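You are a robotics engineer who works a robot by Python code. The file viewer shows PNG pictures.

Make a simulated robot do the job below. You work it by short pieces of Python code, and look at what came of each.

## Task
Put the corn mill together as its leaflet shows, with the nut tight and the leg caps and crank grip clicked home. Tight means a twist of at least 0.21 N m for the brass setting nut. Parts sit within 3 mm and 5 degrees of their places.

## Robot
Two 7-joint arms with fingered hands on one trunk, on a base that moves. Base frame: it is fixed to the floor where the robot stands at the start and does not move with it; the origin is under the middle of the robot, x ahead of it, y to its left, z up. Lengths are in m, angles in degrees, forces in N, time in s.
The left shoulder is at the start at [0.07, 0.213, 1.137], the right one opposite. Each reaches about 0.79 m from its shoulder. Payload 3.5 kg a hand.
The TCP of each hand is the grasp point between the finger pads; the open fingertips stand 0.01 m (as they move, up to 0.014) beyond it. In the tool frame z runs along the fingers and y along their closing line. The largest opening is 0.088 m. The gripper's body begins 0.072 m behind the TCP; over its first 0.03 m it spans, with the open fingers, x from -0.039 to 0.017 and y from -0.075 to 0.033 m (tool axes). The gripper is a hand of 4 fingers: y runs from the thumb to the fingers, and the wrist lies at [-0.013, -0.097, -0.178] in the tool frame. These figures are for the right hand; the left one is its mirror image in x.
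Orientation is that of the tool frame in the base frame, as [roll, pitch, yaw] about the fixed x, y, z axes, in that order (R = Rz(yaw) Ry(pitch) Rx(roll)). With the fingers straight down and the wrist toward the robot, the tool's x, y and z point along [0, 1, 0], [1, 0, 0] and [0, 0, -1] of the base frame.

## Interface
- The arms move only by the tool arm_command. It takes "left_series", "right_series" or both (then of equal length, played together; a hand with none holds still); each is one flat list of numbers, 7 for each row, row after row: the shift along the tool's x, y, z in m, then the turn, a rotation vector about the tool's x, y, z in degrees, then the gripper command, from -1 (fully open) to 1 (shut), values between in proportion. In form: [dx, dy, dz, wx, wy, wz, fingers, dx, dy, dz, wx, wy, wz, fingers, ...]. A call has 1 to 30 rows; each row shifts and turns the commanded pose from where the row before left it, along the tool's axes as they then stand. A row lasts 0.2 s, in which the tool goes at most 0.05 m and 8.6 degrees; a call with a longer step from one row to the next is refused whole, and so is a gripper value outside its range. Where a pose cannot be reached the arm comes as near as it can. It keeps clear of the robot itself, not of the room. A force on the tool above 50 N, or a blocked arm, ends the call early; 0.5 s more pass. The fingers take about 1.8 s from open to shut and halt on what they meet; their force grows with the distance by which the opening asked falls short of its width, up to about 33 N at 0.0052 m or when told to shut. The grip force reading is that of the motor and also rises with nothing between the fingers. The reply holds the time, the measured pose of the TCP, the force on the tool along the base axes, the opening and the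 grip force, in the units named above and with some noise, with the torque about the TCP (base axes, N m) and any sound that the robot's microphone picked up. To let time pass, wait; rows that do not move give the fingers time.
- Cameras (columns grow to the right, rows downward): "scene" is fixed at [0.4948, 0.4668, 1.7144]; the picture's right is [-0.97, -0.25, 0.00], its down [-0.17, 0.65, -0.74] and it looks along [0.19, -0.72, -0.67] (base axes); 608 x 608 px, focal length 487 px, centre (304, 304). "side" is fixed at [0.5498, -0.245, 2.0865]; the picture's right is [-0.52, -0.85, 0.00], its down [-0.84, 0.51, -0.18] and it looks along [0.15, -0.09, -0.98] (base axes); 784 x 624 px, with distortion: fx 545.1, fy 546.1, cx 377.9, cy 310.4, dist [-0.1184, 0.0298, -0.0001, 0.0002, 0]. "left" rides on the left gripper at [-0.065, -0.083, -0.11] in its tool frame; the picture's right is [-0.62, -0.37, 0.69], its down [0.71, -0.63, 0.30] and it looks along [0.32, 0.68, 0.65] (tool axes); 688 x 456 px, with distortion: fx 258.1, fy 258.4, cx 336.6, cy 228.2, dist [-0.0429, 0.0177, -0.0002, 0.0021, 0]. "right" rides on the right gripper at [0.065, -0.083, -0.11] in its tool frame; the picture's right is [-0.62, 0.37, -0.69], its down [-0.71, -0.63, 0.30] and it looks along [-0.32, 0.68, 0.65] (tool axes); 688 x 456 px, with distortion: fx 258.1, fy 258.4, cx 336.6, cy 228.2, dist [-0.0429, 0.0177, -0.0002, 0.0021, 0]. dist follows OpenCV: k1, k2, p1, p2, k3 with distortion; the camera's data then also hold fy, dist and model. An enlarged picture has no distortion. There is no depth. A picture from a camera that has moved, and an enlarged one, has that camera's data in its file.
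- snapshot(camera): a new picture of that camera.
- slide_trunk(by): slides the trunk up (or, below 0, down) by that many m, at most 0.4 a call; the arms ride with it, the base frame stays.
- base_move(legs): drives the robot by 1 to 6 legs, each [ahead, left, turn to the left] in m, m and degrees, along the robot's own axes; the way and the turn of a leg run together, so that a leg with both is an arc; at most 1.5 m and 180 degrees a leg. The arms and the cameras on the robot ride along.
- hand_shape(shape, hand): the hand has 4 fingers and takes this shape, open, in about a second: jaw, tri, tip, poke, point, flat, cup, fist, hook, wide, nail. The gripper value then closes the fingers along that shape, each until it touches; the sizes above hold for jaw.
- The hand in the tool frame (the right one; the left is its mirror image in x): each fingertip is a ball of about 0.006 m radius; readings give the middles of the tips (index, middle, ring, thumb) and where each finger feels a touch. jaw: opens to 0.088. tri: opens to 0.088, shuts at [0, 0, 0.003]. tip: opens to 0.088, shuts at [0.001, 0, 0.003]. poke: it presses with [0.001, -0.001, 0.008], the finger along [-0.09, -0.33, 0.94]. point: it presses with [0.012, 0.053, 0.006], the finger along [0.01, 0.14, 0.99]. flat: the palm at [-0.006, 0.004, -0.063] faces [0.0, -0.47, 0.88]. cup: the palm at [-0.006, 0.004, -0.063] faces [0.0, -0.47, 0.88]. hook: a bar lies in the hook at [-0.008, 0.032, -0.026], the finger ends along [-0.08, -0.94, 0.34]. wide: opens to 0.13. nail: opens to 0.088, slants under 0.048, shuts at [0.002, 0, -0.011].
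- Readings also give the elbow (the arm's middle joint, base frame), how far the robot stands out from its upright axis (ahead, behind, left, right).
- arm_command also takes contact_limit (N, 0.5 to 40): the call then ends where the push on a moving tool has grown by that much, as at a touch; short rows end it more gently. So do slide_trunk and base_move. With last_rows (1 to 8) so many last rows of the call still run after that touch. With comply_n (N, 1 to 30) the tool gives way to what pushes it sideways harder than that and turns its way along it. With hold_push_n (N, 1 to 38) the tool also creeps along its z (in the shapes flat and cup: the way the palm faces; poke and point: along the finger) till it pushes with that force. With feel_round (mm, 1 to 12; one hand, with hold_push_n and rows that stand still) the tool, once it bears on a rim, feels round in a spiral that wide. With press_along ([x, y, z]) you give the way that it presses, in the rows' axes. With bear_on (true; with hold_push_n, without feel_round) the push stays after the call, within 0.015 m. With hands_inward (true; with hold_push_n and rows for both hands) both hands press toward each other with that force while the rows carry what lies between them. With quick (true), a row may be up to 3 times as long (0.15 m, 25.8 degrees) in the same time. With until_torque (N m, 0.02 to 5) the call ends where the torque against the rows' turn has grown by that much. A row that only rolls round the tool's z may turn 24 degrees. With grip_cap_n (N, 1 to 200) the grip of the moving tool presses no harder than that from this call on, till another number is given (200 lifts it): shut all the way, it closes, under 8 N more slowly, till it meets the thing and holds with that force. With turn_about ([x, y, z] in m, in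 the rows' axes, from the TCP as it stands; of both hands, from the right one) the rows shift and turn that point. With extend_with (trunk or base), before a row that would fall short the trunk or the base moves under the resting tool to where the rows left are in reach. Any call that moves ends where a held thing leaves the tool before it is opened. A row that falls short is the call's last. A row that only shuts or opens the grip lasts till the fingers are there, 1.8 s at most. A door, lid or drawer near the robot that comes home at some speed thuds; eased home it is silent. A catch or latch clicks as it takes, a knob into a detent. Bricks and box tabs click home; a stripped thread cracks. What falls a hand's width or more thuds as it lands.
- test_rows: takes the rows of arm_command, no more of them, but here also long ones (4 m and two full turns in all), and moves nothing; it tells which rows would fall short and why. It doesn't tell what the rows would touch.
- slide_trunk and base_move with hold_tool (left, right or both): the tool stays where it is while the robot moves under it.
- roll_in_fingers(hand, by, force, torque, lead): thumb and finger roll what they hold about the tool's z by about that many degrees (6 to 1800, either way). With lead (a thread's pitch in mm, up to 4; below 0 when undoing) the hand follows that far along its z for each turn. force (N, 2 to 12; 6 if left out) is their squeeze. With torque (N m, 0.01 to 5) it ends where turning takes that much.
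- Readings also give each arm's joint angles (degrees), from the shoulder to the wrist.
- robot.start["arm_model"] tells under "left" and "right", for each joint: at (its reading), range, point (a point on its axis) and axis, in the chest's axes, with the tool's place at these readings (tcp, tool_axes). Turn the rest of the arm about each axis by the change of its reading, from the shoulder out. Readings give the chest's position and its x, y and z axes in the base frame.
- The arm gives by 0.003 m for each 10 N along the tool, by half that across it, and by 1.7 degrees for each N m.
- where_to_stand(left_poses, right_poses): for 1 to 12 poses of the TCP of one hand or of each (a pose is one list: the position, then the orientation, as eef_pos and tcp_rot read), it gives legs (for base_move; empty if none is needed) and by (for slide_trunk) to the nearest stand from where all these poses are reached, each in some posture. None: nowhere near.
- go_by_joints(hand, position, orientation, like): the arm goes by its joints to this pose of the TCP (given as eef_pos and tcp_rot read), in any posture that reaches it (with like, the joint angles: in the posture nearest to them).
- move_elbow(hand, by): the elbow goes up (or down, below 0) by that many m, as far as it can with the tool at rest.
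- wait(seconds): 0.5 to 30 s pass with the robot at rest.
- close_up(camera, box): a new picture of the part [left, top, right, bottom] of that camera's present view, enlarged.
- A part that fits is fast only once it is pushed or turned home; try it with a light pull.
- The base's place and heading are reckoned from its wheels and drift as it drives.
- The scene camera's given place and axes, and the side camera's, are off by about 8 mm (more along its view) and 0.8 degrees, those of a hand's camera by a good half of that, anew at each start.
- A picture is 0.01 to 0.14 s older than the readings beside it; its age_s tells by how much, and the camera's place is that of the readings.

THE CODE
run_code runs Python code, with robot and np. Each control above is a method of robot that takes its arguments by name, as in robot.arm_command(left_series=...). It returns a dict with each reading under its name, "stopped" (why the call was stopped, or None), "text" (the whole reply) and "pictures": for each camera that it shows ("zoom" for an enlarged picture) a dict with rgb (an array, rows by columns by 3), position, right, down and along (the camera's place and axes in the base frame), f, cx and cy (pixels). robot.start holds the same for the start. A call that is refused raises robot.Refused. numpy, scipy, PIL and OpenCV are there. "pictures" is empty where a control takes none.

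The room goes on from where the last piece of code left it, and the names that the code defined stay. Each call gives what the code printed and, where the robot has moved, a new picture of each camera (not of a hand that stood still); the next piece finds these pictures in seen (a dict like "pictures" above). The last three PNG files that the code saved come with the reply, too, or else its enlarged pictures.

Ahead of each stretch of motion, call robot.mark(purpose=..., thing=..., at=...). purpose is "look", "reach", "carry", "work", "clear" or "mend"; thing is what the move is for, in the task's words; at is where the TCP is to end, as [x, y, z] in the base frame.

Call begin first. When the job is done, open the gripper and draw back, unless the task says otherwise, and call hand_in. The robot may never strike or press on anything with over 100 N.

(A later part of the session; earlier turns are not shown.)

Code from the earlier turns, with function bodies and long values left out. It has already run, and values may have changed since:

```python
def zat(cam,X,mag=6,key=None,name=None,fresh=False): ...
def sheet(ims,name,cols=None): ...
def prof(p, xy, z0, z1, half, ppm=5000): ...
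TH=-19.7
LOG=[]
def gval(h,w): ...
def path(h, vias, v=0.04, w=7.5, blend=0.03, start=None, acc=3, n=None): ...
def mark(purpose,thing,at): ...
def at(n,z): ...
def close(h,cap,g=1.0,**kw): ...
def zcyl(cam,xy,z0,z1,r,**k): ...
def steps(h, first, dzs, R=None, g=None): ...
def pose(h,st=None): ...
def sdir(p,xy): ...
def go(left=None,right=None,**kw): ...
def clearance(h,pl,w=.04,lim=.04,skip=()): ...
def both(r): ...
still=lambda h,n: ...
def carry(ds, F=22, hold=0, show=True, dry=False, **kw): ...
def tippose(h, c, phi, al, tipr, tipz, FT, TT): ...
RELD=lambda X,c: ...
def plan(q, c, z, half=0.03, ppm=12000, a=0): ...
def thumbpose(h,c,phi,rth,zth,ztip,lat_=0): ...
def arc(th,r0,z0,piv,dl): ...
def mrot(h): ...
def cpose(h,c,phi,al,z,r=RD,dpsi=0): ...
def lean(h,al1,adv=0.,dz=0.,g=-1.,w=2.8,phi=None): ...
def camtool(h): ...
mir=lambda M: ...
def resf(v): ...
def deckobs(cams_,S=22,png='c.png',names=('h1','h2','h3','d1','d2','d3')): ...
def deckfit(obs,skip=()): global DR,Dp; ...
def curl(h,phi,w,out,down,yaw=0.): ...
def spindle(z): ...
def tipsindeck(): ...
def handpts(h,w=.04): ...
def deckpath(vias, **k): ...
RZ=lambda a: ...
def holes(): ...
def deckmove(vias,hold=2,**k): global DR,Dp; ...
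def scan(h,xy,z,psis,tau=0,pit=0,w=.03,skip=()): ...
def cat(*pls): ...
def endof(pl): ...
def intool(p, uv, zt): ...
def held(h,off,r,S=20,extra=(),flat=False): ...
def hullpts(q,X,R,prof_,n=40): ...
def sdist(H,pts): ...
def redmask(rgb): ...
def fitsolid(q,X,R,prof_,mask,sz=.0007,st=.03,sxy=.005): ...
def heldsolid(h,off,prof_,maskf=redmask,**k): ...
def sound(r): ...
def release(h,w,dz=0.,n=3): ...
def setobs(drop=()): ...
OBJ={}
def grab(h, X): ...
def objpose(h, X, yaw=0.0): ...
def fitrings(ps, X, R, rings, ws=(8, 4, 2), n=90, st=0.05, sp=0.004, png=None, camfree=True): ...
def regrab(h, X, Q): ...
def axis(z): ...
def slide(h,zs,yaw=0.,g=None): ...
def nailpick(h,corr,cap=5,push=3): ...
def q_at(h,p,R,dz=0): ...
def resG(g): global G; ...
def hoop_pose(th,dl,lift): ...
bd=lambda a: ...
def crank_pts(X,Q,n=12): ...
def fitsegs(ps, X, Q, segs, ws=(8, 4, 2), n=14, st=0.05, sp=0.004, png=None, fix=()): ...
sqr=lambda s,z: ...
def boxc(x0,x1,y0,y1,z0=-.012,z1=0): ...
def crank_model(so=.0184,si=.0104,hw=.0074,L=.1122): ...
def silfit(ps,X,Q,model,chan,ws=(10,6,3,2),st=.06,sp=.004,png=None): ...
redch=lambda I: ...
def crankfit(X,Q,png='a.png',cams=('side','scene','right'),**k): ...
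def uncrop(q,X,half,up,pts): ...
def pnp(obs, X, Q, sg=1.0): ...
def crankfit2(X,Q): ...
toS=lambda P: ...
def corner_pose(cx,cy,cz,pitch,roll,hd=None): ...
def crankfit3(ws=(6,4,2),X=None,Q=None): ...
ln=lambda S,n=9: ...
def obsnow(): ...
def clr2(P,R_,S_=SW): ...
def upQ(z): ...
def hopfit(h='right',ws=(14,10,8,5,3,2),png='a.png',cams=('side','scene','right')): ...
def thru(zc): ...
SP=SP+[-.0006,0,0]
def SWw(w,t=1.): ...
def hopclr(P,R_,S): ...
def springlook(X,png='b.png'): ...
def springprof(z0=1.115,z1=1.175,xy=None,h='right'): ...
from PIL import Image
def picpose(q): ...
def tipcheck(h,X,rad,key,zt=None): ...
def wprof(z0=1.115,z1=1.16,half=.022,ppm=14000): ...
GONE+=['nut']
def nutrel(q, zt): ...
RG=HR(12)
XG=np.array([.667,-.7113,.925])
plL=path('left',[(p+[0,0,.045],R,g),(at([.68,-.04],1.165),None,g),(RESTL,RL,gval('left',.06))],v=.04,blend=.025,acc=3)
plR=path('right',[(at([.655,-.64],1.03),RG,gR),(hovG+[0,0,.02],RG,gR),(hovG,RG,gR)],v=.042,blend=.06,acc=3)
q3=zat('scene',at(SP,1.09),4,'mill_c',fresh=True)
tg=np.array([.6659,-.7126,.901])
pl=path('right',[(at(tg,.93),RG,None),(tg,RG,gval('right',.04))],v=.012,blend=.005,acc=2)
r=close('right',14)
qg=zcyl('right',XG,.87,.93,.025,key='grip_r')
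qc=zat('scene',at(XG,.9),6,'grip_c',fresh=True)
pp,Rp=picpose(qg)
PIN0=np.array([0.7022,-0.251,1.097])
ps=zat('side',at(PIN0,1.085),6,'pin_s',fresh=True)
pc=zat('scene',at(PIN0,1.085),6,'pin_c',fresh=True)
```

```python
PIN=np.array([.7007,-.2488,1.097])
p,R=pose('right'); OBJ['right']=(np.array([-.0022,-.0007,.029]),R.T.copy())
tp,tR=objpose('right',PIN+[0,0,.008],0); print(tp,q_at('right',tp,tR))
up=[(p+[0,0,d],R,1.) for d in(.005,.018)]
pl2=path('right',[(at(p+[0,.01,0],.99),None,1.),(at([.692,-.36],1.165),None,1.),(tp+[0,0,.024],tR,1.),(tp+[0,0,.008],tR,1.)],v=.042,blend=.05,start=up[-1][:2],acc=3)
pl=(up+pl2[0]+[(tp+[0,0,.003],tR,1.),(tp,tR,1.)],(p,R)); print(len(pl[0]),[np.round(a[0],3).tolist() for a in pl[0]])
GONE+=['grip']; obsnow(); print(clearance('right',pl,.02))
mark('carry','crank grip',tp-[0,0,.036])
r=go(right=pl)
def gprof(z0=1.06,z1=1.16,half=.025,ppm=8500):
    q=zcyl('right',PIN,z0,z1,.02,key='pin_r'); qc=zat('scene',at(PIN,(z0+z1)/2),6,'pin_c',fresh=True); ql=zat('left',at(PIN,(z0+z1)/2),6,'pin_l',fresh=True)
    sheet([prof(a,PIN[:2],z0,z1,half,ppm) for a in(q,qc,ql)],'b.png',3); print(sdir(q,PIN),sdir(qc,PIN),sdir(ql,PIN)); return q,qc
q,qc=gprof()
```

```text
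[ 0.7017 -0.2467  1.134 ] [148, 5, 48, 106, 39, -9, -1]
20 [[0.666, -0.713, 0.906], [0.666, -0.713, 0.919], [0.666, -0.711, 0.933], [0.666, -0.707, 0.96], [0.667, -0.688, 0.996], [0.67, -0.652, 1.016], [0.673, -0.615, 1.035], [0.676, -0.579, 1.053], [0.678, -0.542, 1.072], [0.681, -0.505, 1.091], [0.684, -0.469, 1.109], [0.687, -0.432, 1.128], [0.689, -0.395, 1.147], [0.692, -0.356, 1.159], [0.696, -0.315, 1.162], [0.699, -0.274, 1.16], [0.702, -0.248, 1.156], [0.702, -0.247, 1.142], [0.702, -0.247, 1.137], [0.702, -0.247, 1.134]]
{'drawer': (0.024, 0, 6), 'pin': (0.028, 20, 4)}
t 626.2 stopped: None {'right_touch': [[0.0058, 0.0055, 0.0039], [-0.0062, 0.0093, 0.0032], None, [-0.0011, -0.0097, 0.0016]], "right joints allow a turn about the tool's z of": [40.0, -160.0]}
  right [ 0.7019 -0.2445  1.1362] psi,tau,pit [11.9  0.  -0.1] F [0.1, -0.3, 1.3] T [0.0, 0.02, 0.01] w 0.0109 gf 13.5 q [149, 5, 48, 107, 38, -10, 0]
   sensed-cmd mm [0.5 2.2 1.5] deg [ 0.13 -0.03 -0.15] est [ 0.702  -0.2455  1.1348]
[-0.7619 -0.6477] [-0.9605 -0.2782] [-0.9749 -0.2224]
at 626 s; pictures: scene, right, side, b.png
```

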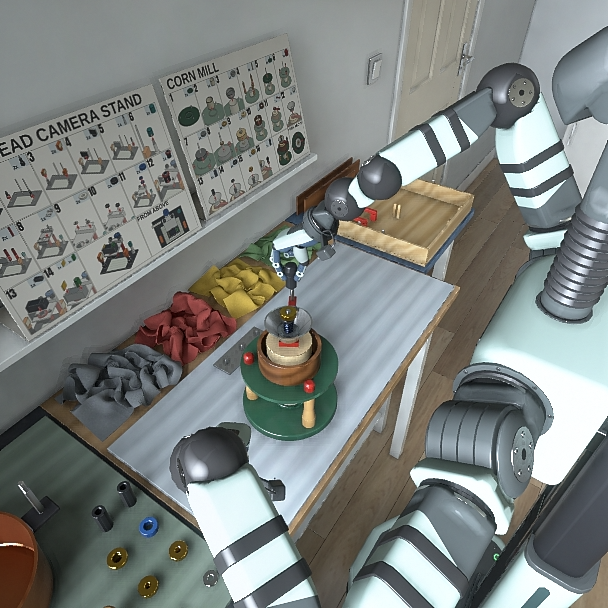

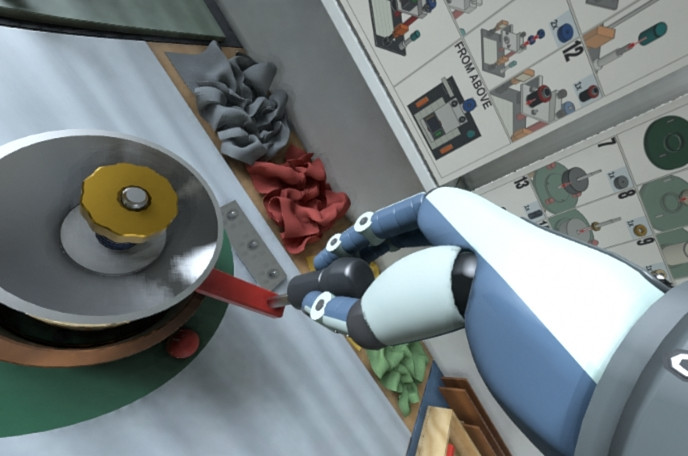

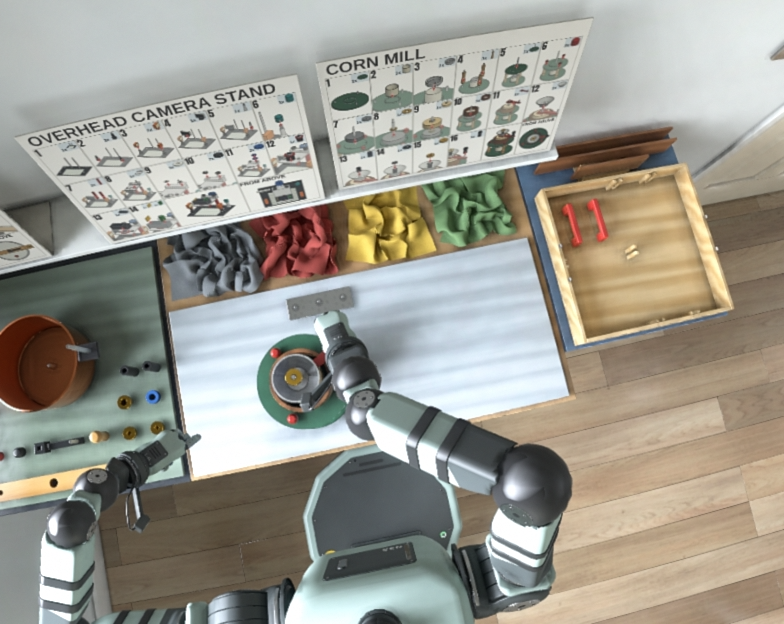

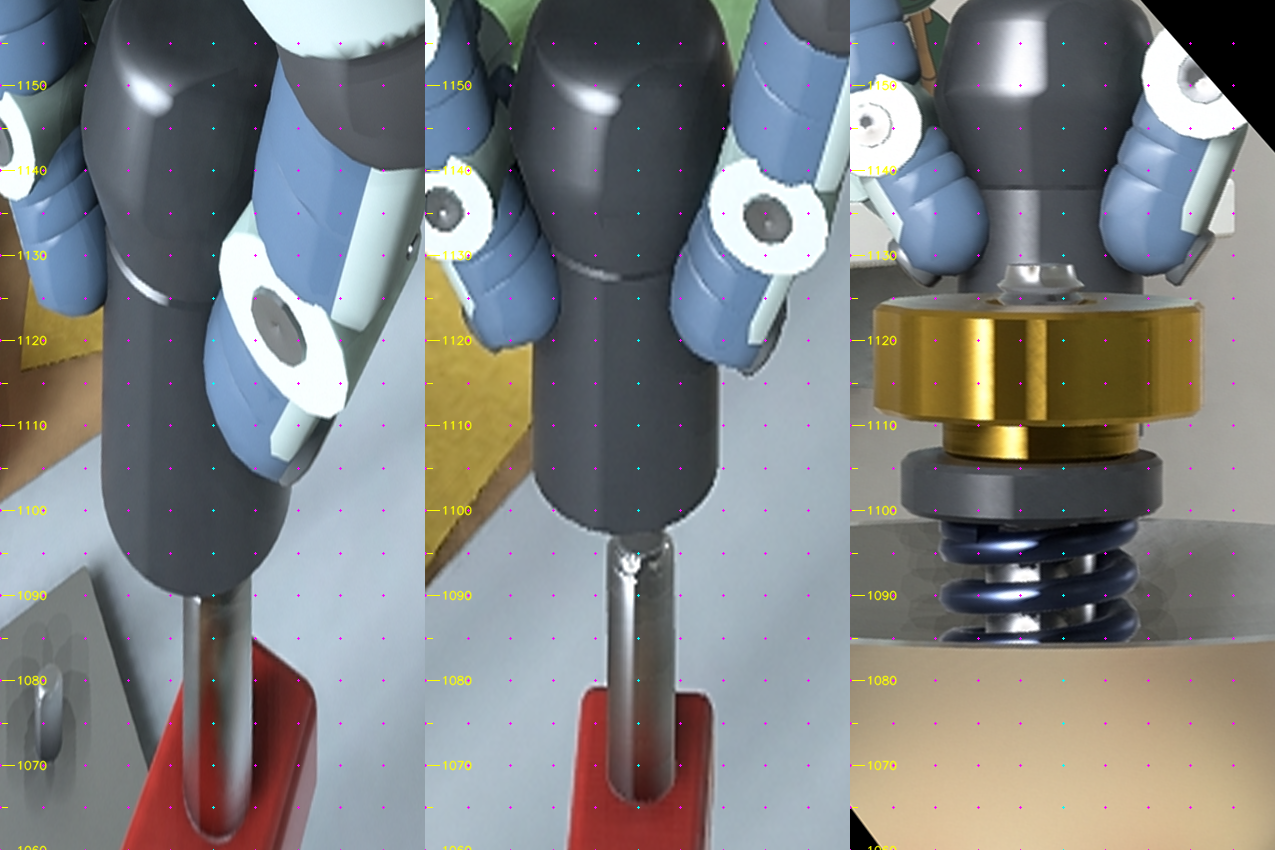

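```python
p,R=pose('right'); d=np.array([-.0012,-.003,0])
r=go(right=([(p+d*.8+[0,0,-.002],R,1.),(p+d+[0,0,-.005],R,1.)],(p,R)))
q,qc=gprof(1.06,1.13,.018,13000)
```

```text
t 627.8 stopped: None {'right_touch': [[0.0059, 0.0065, 0.0028], [-0.0065, 0.0081, 0.0024], None, [-0.0002, -0.0111, 0.0026]], "right joints allow a turn about the tool's z of": [40.0, -160.0]}
  right [ 0.7019 -0.2484  1.1302] psi,tau,pit [11.9  0.  -0.1] F [-0.2, 0.2, -0.7] T [-0.02, -0.01, 0.0] w 0.0114 gf 13.7 q [148, 5, 47, 108, 38, -9, -1]
   sensed-cmd mm [ 0.7 -0.4 -0.2] deg [ 0.07 -0.05 -0.12] est [ 0.701  -0.2486  1.1297]
[-0.7346 -0.6785] [-0.9605 -0.2782] [-0.9749 -0.2226]
at 628 s; pictures: scene, right, side, b.png
```

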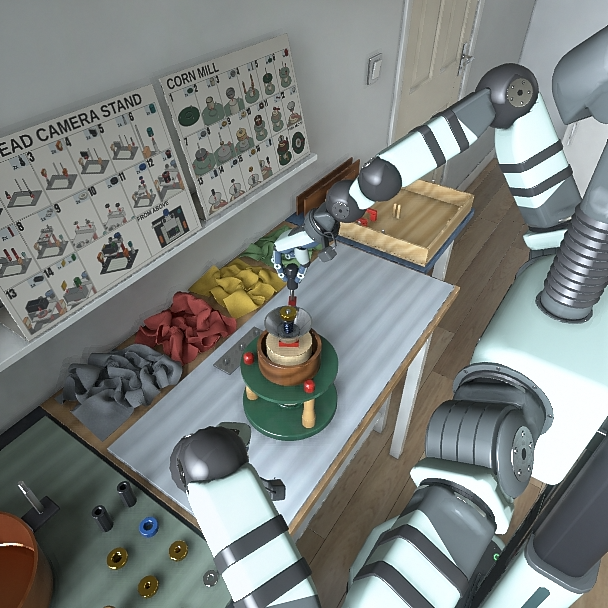

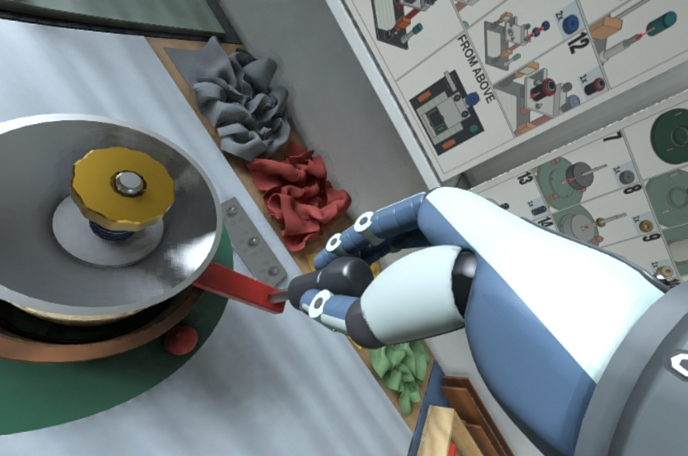

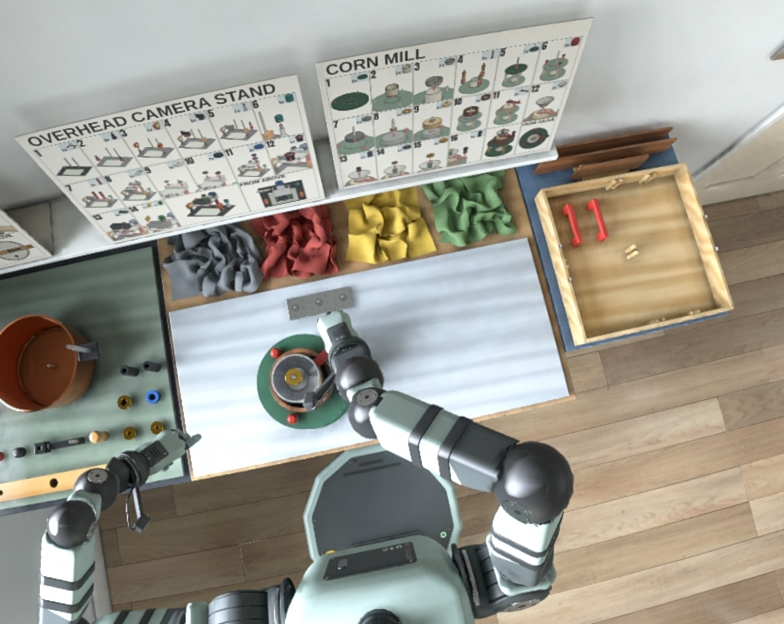

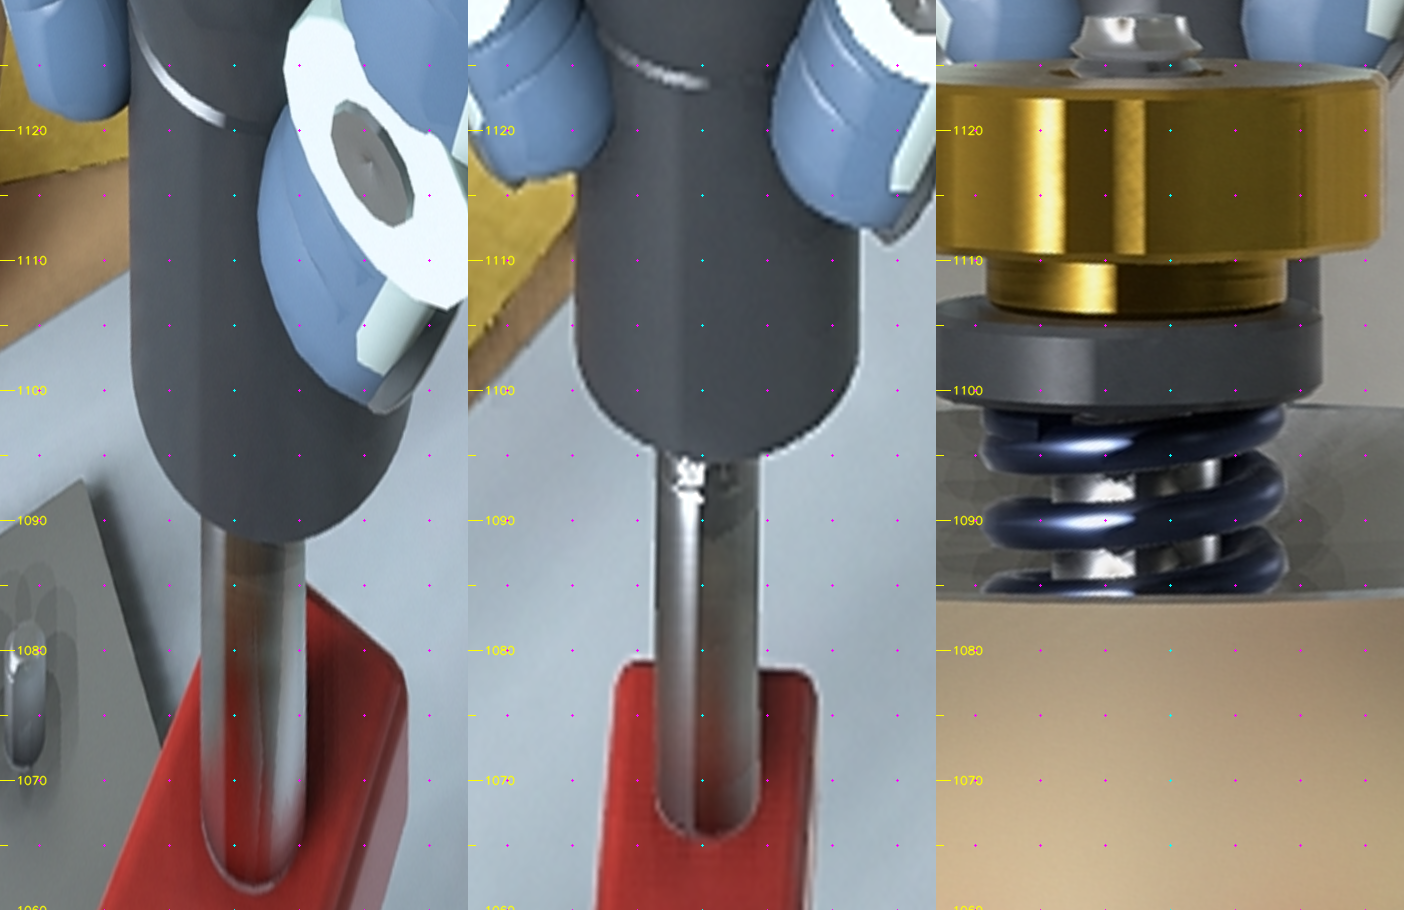

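```python
p,R=pose('right'); d=np.array([.0003,.0021,0])
r=go(right=([(p+d+[0,0,-.0015],R,1.),(p+d+[0,0,-.003],R,1.)],(p,R)))
q,qc=gprof(1.06,1.13,.018,13000)
```

```text
t 628.3 stopped: None {'right_touch': [[0.0058, 0.0057, 0.0031], [-0.0076, 0.0081, 0.0024], None, [0.0003, -0.0112, 0.002]], "right joints allow a turn about the tool's z of": [40.0, -160.0]}
  right [ 0.7026 -0.2466  1.1273] psi,tau,pit [11.9  0.  -0.1] F [-0.5, -0.4, -0.4] T [0.01, -0.02, 0.01] w 0.0113 gf 14.0 q [148, 5, 47, 108, 38, -8, 0]
   sensed-cmd mm [ 2.2 -0.5  0.1] deg [ 0.03 -0.07 -0.05] est [ 0.7019 -0.2467  1.1268]
[-0.7576 -0.6527] [-0.9605 -0.2782] [-0.975 -0.222]
at 628 s; pictures: scene, side, b.png
```

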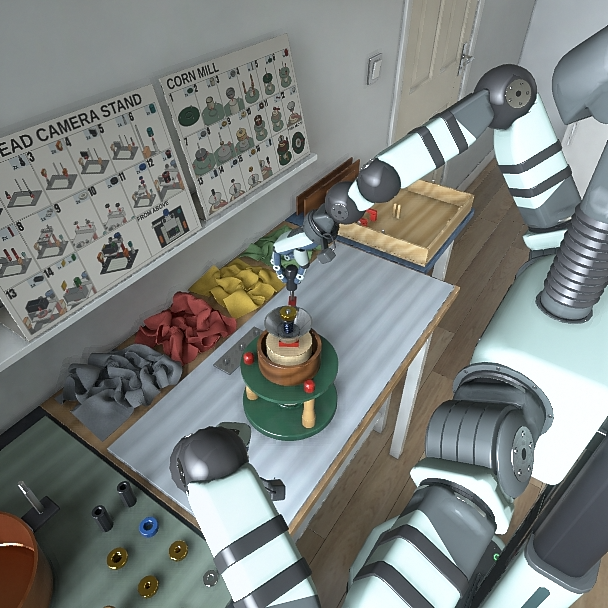

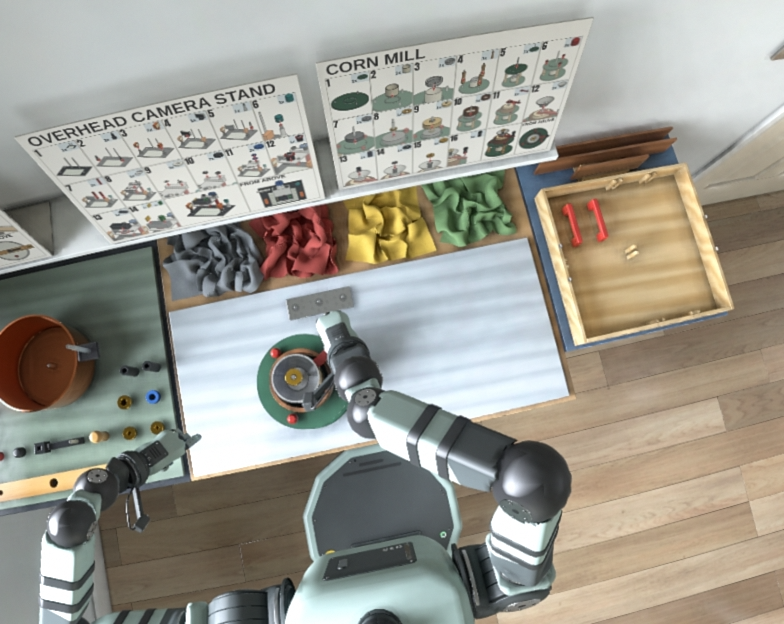

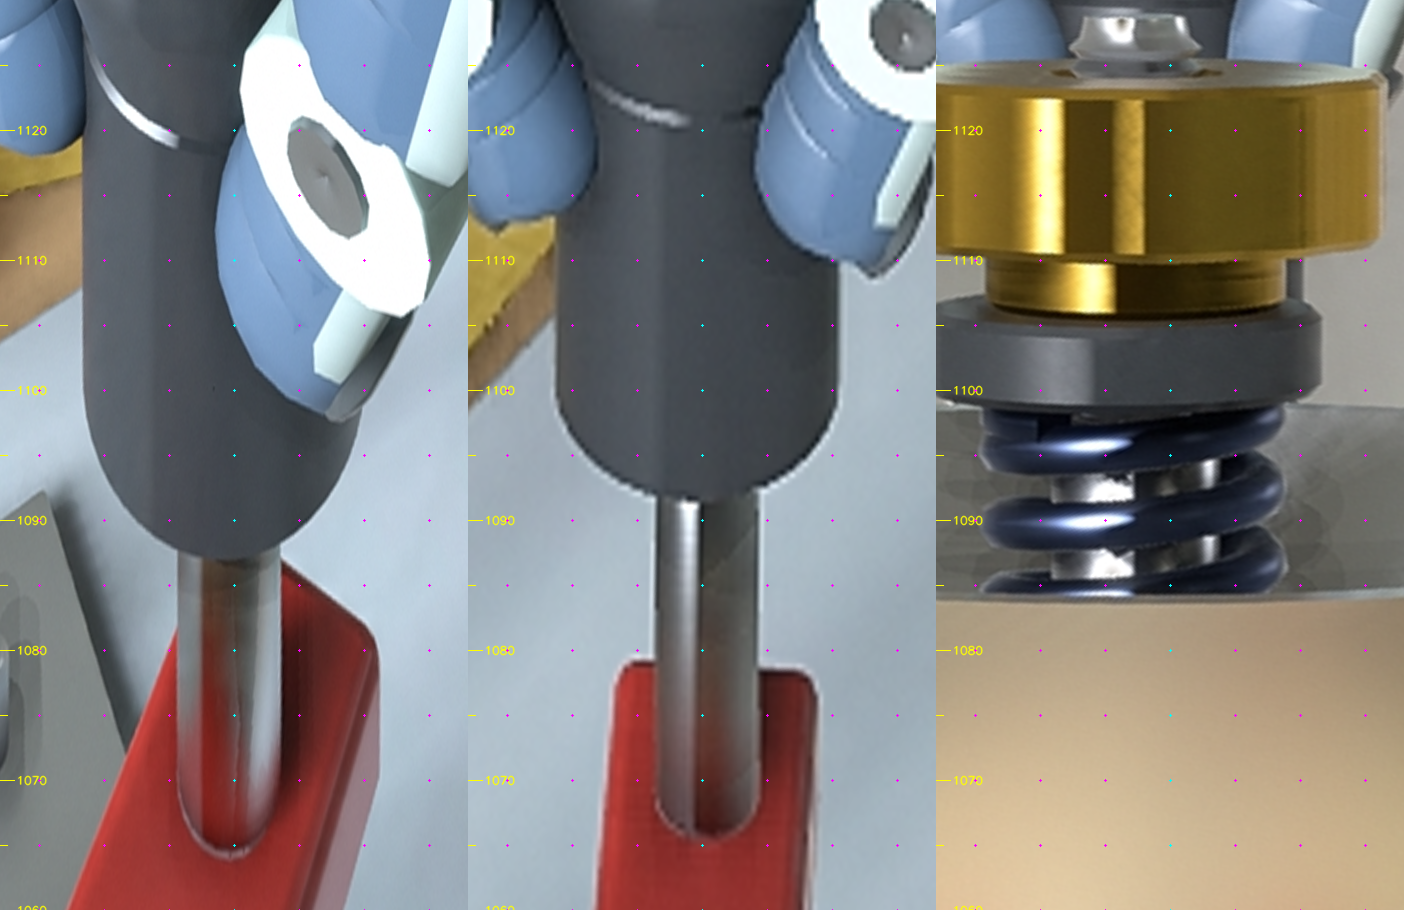

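```python
p,R=pose('right'); d=np.array([-.0006,.0004,0])
pl=steps('right',p+d-[0,0,.001],[.0015,.0015,.002,.003,.003,.003,.003,.003,.002,.002,.0015,.0015,.001,.001,.001])
mark('carry','crank grip',pl[0][-1][0])
r=go(right=pl,contact_limit=4); t=r['text']; print(t[t.find('chest axes'):])
q,qc=gprof(1.055,1.125,.018,13000)
```

```text
t 631.9 stopped: None {'right_touch': [[0.0061, 0.006, 0.0031], [-0.0069, 0.0086, 0.003], None, [-0.0008, -0.0115, 0.0014]], "right joints allow a turn about the tool's z of": [40.0, -190.0]}
  right [ 0.7021 -0.2467  1.0984] psi,tau,pit [11.9  0.  -0.2] F [0.3, 0.3, 2.3] T [0.0, -0.01, 0.01] w 0.0113 gf 14.3 q [145, 4, 46, 110, 37, -3, 1]
   sensed-cmd mm [0.2 0.3 2.1] deg [-0.01 -0.12 -0.09] est [ 0.7014 -0.2462  1.0964]
chest axes: [[0.9392, -0.3435, -0.0022], [0.3435, 0.9392, -0.0017], [0.0027, 0.0009, 1.0]]
[-0.7522 -0.6589] [-0.9605 -0.2782] [-0.9749 -0.2227]
at 632 s; pictures: scene, right, side, b.png
```

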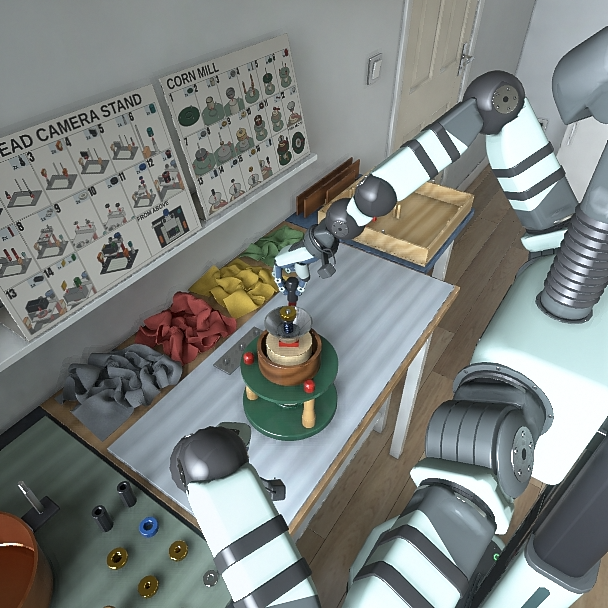

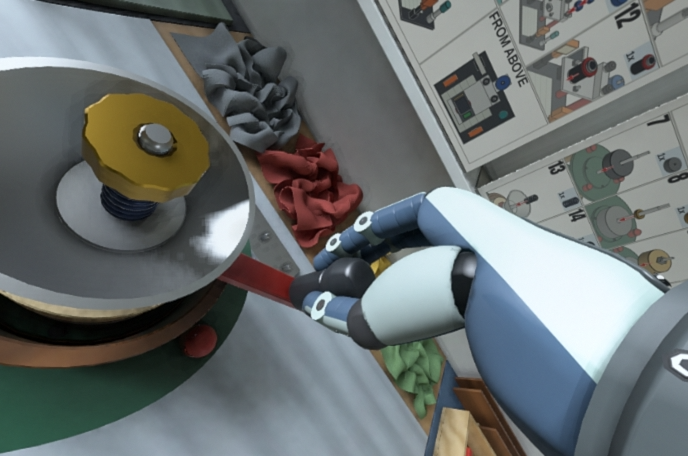

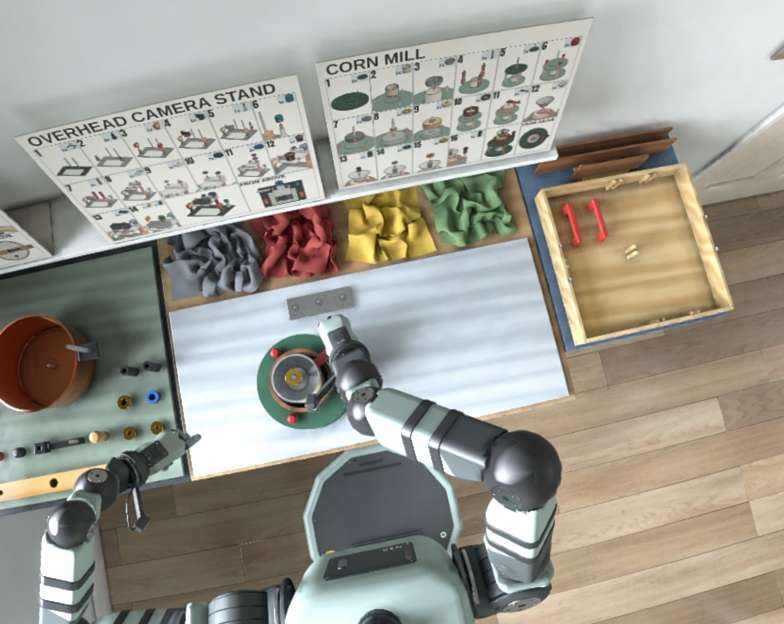

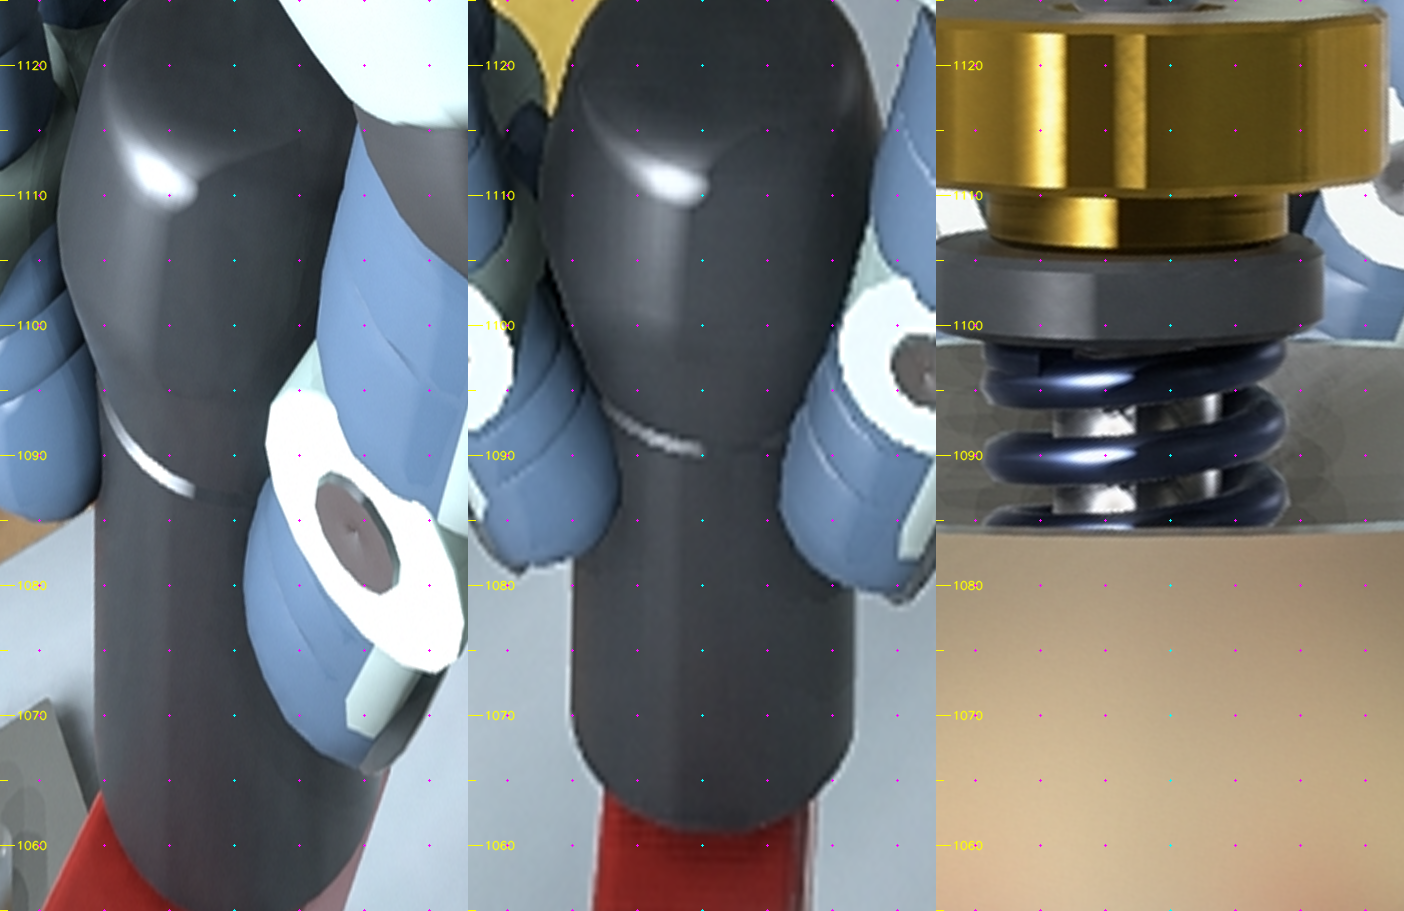

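```python
p,R=pose('right')
pl=steps('right',p-[0,0,.0006],[.0006]*6)
mark('work','crank grip',pl[0][-1][0])
r=go(right=pl,contact_limit=6); t=r['text']; print(t[t.find('chest axes'):]); print([k for k in r if 'heard' in k or 'sound' in k], [l for l in LOG[-2].split('\n') if 'heard' in l])
q,qc=gprof(1.05,1.12,.018,13000)
```

```text
t 633.6 stopped: None {'right_touch': [[0.0057, 0.005, 0.003], [-0.0059, 0.0088, 0.0012], None, [-0.0009, -0.011, 0.0026]], "right joints allow a turn about the tool's z of": [40.0, -190.0], 'heard': 'snap'}
  right [ 0.7027 -0.247   1.0956] psi,tau,pit [12.   0.3 -0.3] F [0.0, 1.7, 7.7] T [-0.02, 0.02, 0.01] w 0.0114 gf 14.1 q [145, 4, 46, 109, 37, -3, 1]
   sensed-cmd mm [ 0.2 -1.1  3. ] deg [ 0.19 -0.19  0.01] est [ 0.7015 -0.2467  1.0952]
chest axes: [[0.9392, -0.3434, -0.0014], [0.3434, 0.9392, -0.0019], [0.002, 0.0013, 1.0]]
heard: snap
['heard'] []
[-0.7378 -0.675 ] [-0.9605 -0.2782] [-0.9748 -0.2232]
at 634 s; pictures: scene, side, b.png
```

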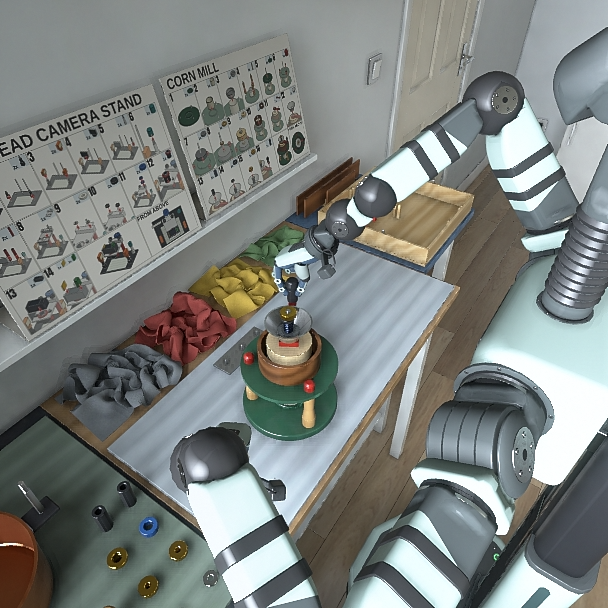

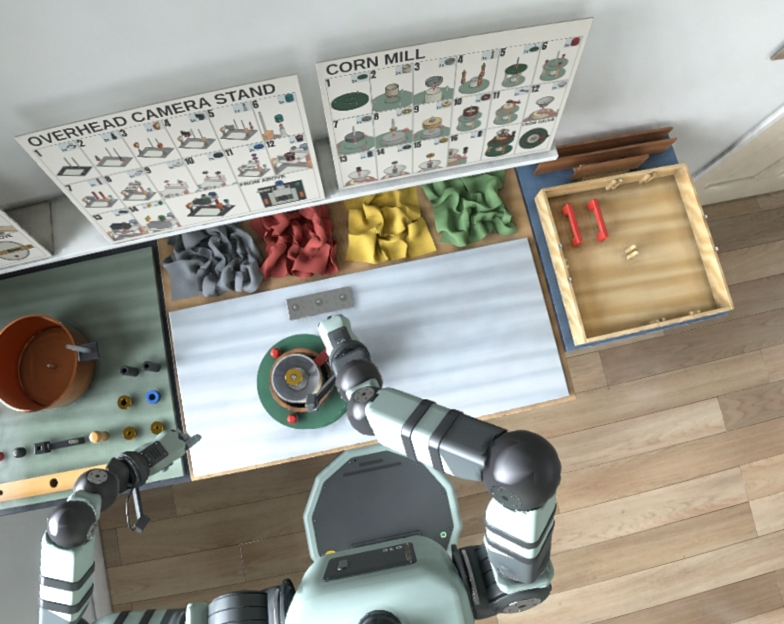

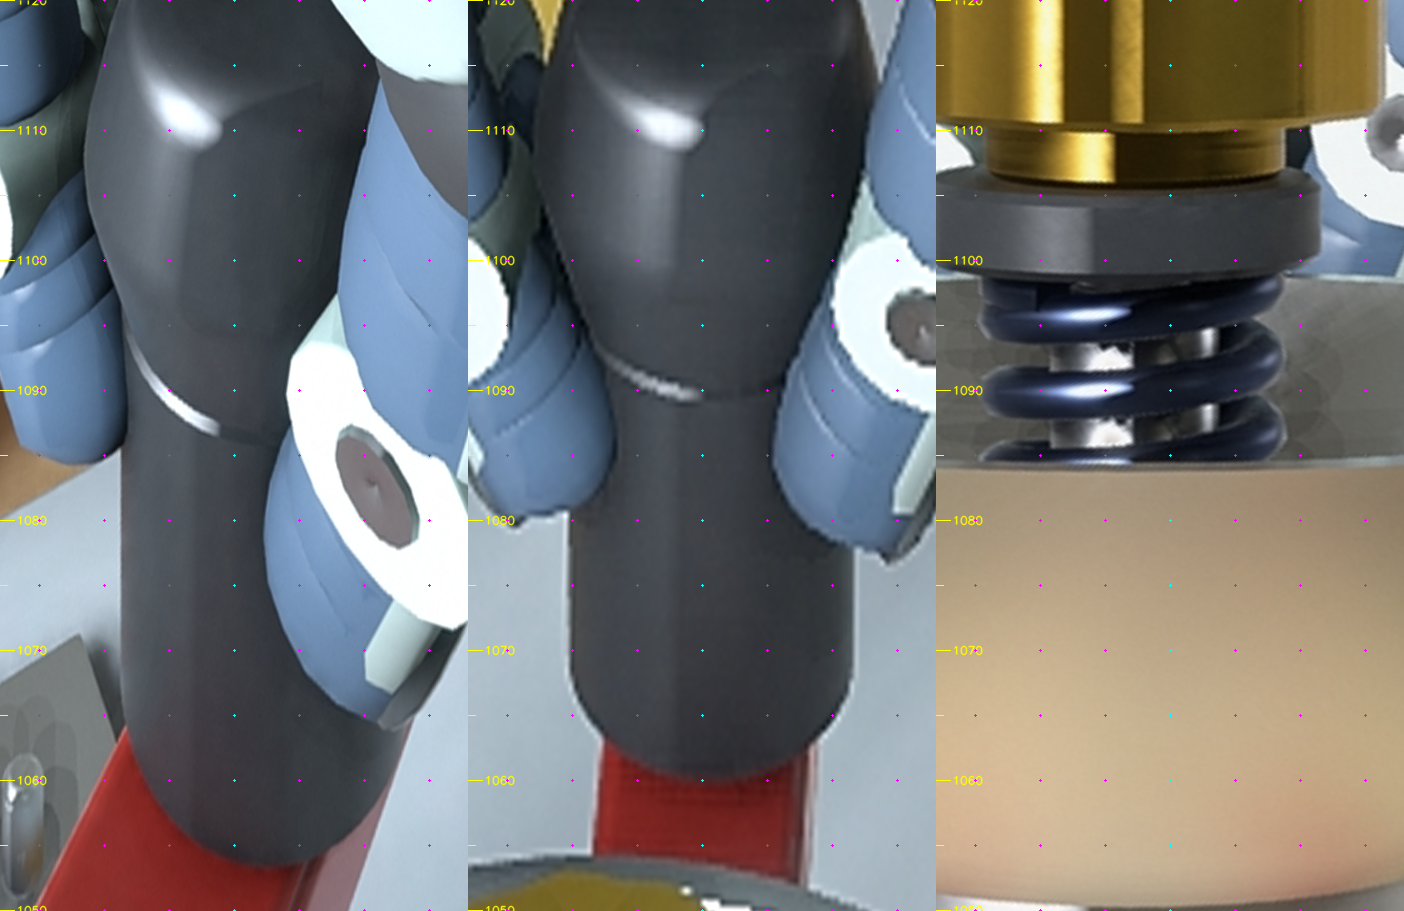

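```python
p,R=pose('right')
pl=steps('right',p+[0,0,.001],[-.001,-.001,-.001,-.0007,-.0005,0,0,0])
mark('work','crank grip',pl[0][-1][0])
r=go(right=pl); t=r['text']; print(t[t.find('chest axes'):])
q,qc=gprof(1.05,1.12,.018,13000)
```

```text
t 635.5 stopped: None {'right_mean force': [0.67, 1.16, 0.63], 'right_touch': [[0.0052, 0.0058, 0.0033], [-0.0071, 0.0093, 0.0032], None, [0.0003, -0.0113, 0.0027]], "right joints allow a turn about the tool's z of": [40.0, -190.0]}
  right [ 0.7025 -0.2464  1.0975] psi,tau,pit [11.8  0.1 -0.1] F [1.2, 1.7, 0.0] T [0.02, 0.0, 0.02] w 0.0107 gf 14.5 q [145, 4, 46, 110, 37, -3, 1]
   sensed-cmd mm [ 1.2  0.5 -3.7] deg [-0.02  0.05 -0.11] est [ 0.7021 -0.2465  1.0967]
chest axes: [[0.9392, -0.3434, -0.0023], [0.3434, 0.9392, -0.002], [0.0029, 0.0011, 1.0]]
[-0.758  -0.6522] [-0.9605 -0.2782] [-0.975  -0.2222]
at 636 s; pictures: scene, side, b.png
```

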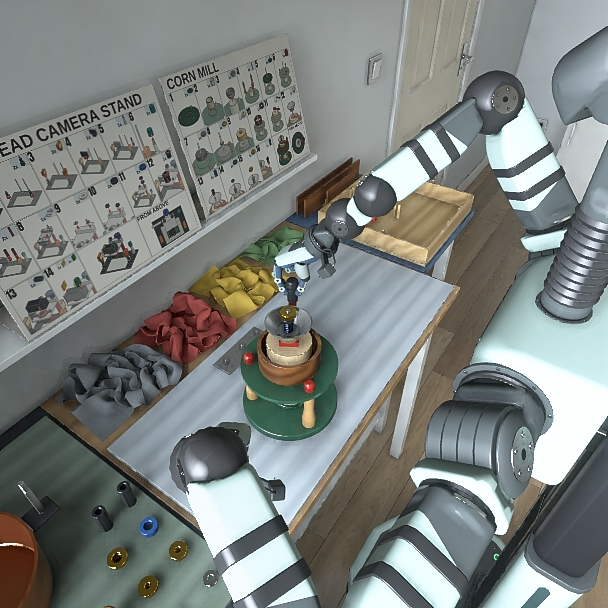

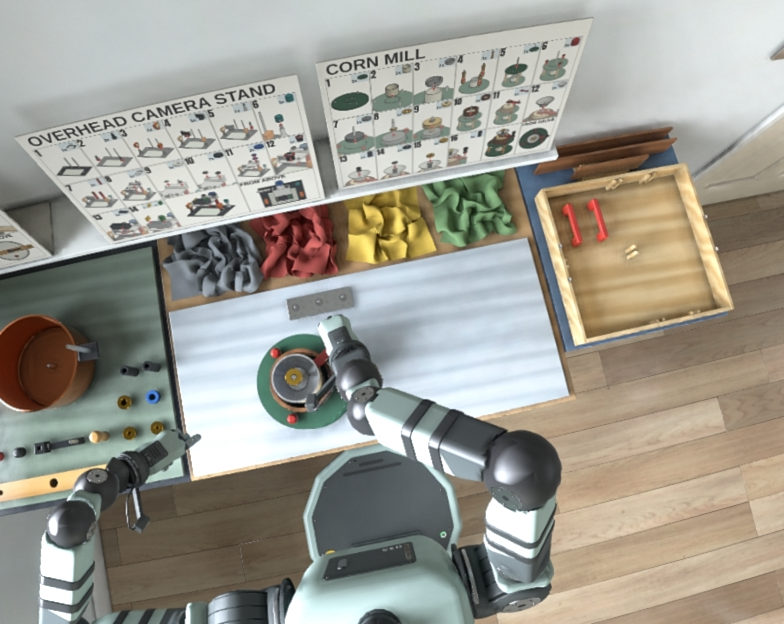

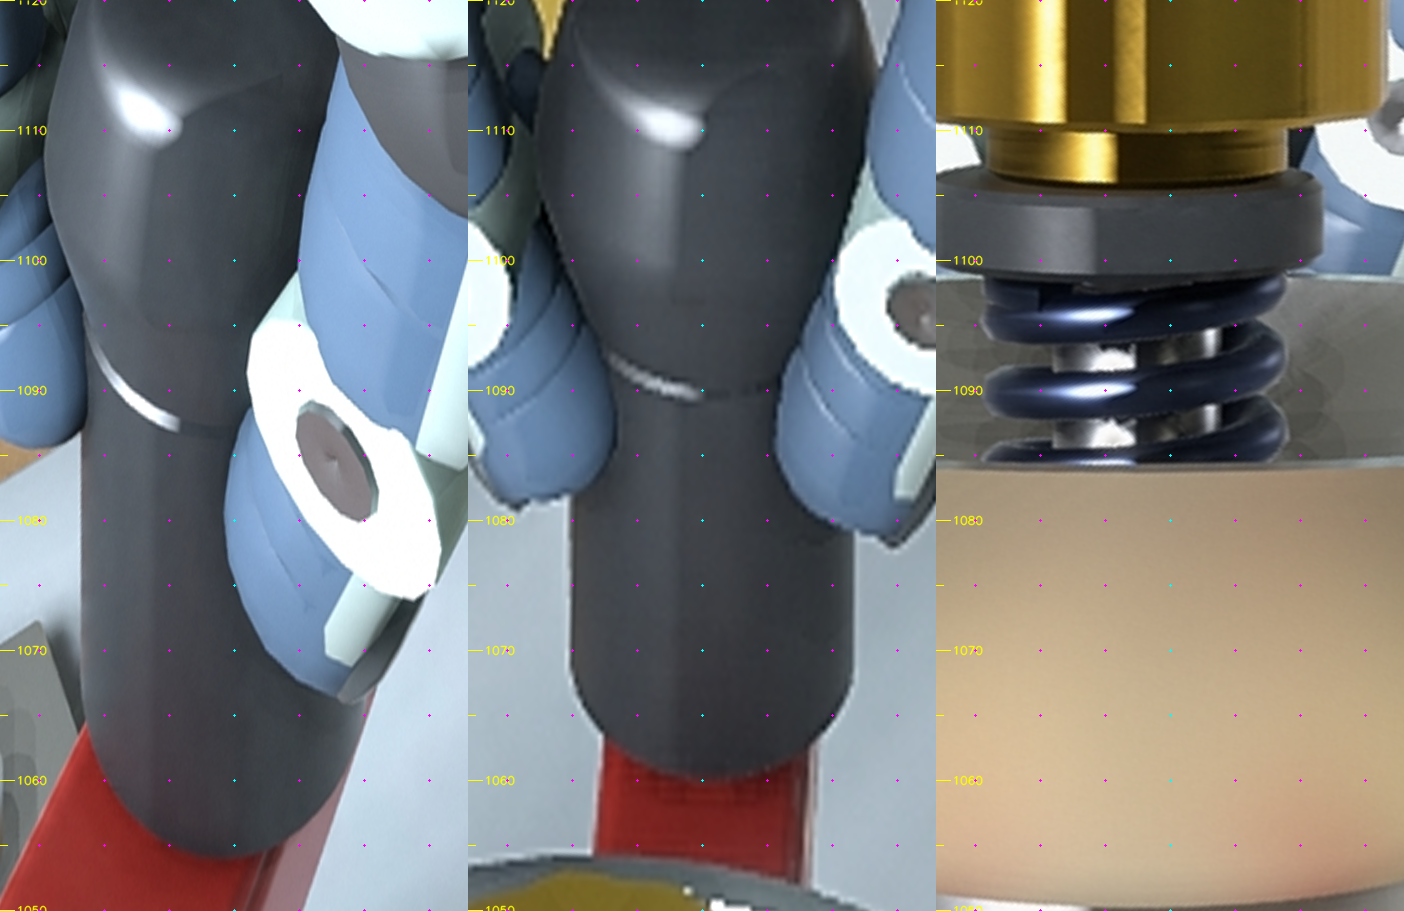

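```python
p,R=pose('right')
pl=steps('right',p+[0,0,.0008],[-.0008,-.0007,0,0,0])
r=go(right=pl); t=r['text']; print(t[t.find('chest axes'):])
q,qc=gprof(1.05,1.12,.018,13000)
```

```text
t 636.8 stopped: None {'right_mean force': [0.38, 1.39, -3.44], 'right_touch': [[0.0056, 0.0053, 0.0028], [-0.0073, 0.0096, 0.0028], None, [-0.0005, -0.0119, 0.0023]], "right joints allow a turn about the tool's z of": [40.0, -190.0]}
  right [ 0.7016 -0.2471  1.0968] psi,tau,pit [11.8  0.1 -0.1] F [-0.2, 3.1, -3.1] T [0.0, -0.01, 0.05] w 0.0105 gf 14.3 q [145, 4, 46, 110, 37, -3, 1]
   sensed-cmd mm [-0.5 -0.7 -1.9] deg [-0.01  0.08 -0.03] est [ 0.702  -0.2467  1.0984]
chest axes: [[0.9392, -0.3434, -0.0027], [0.3434, 0.9392, -0.0021], [0.0032, 0.0011, 1.0]]
[-0.7463 -0.6656] [-0.9605 -0.2782] [-0.9751 -0.2218]
at 637 s; pictures: scene, side, b.png
```

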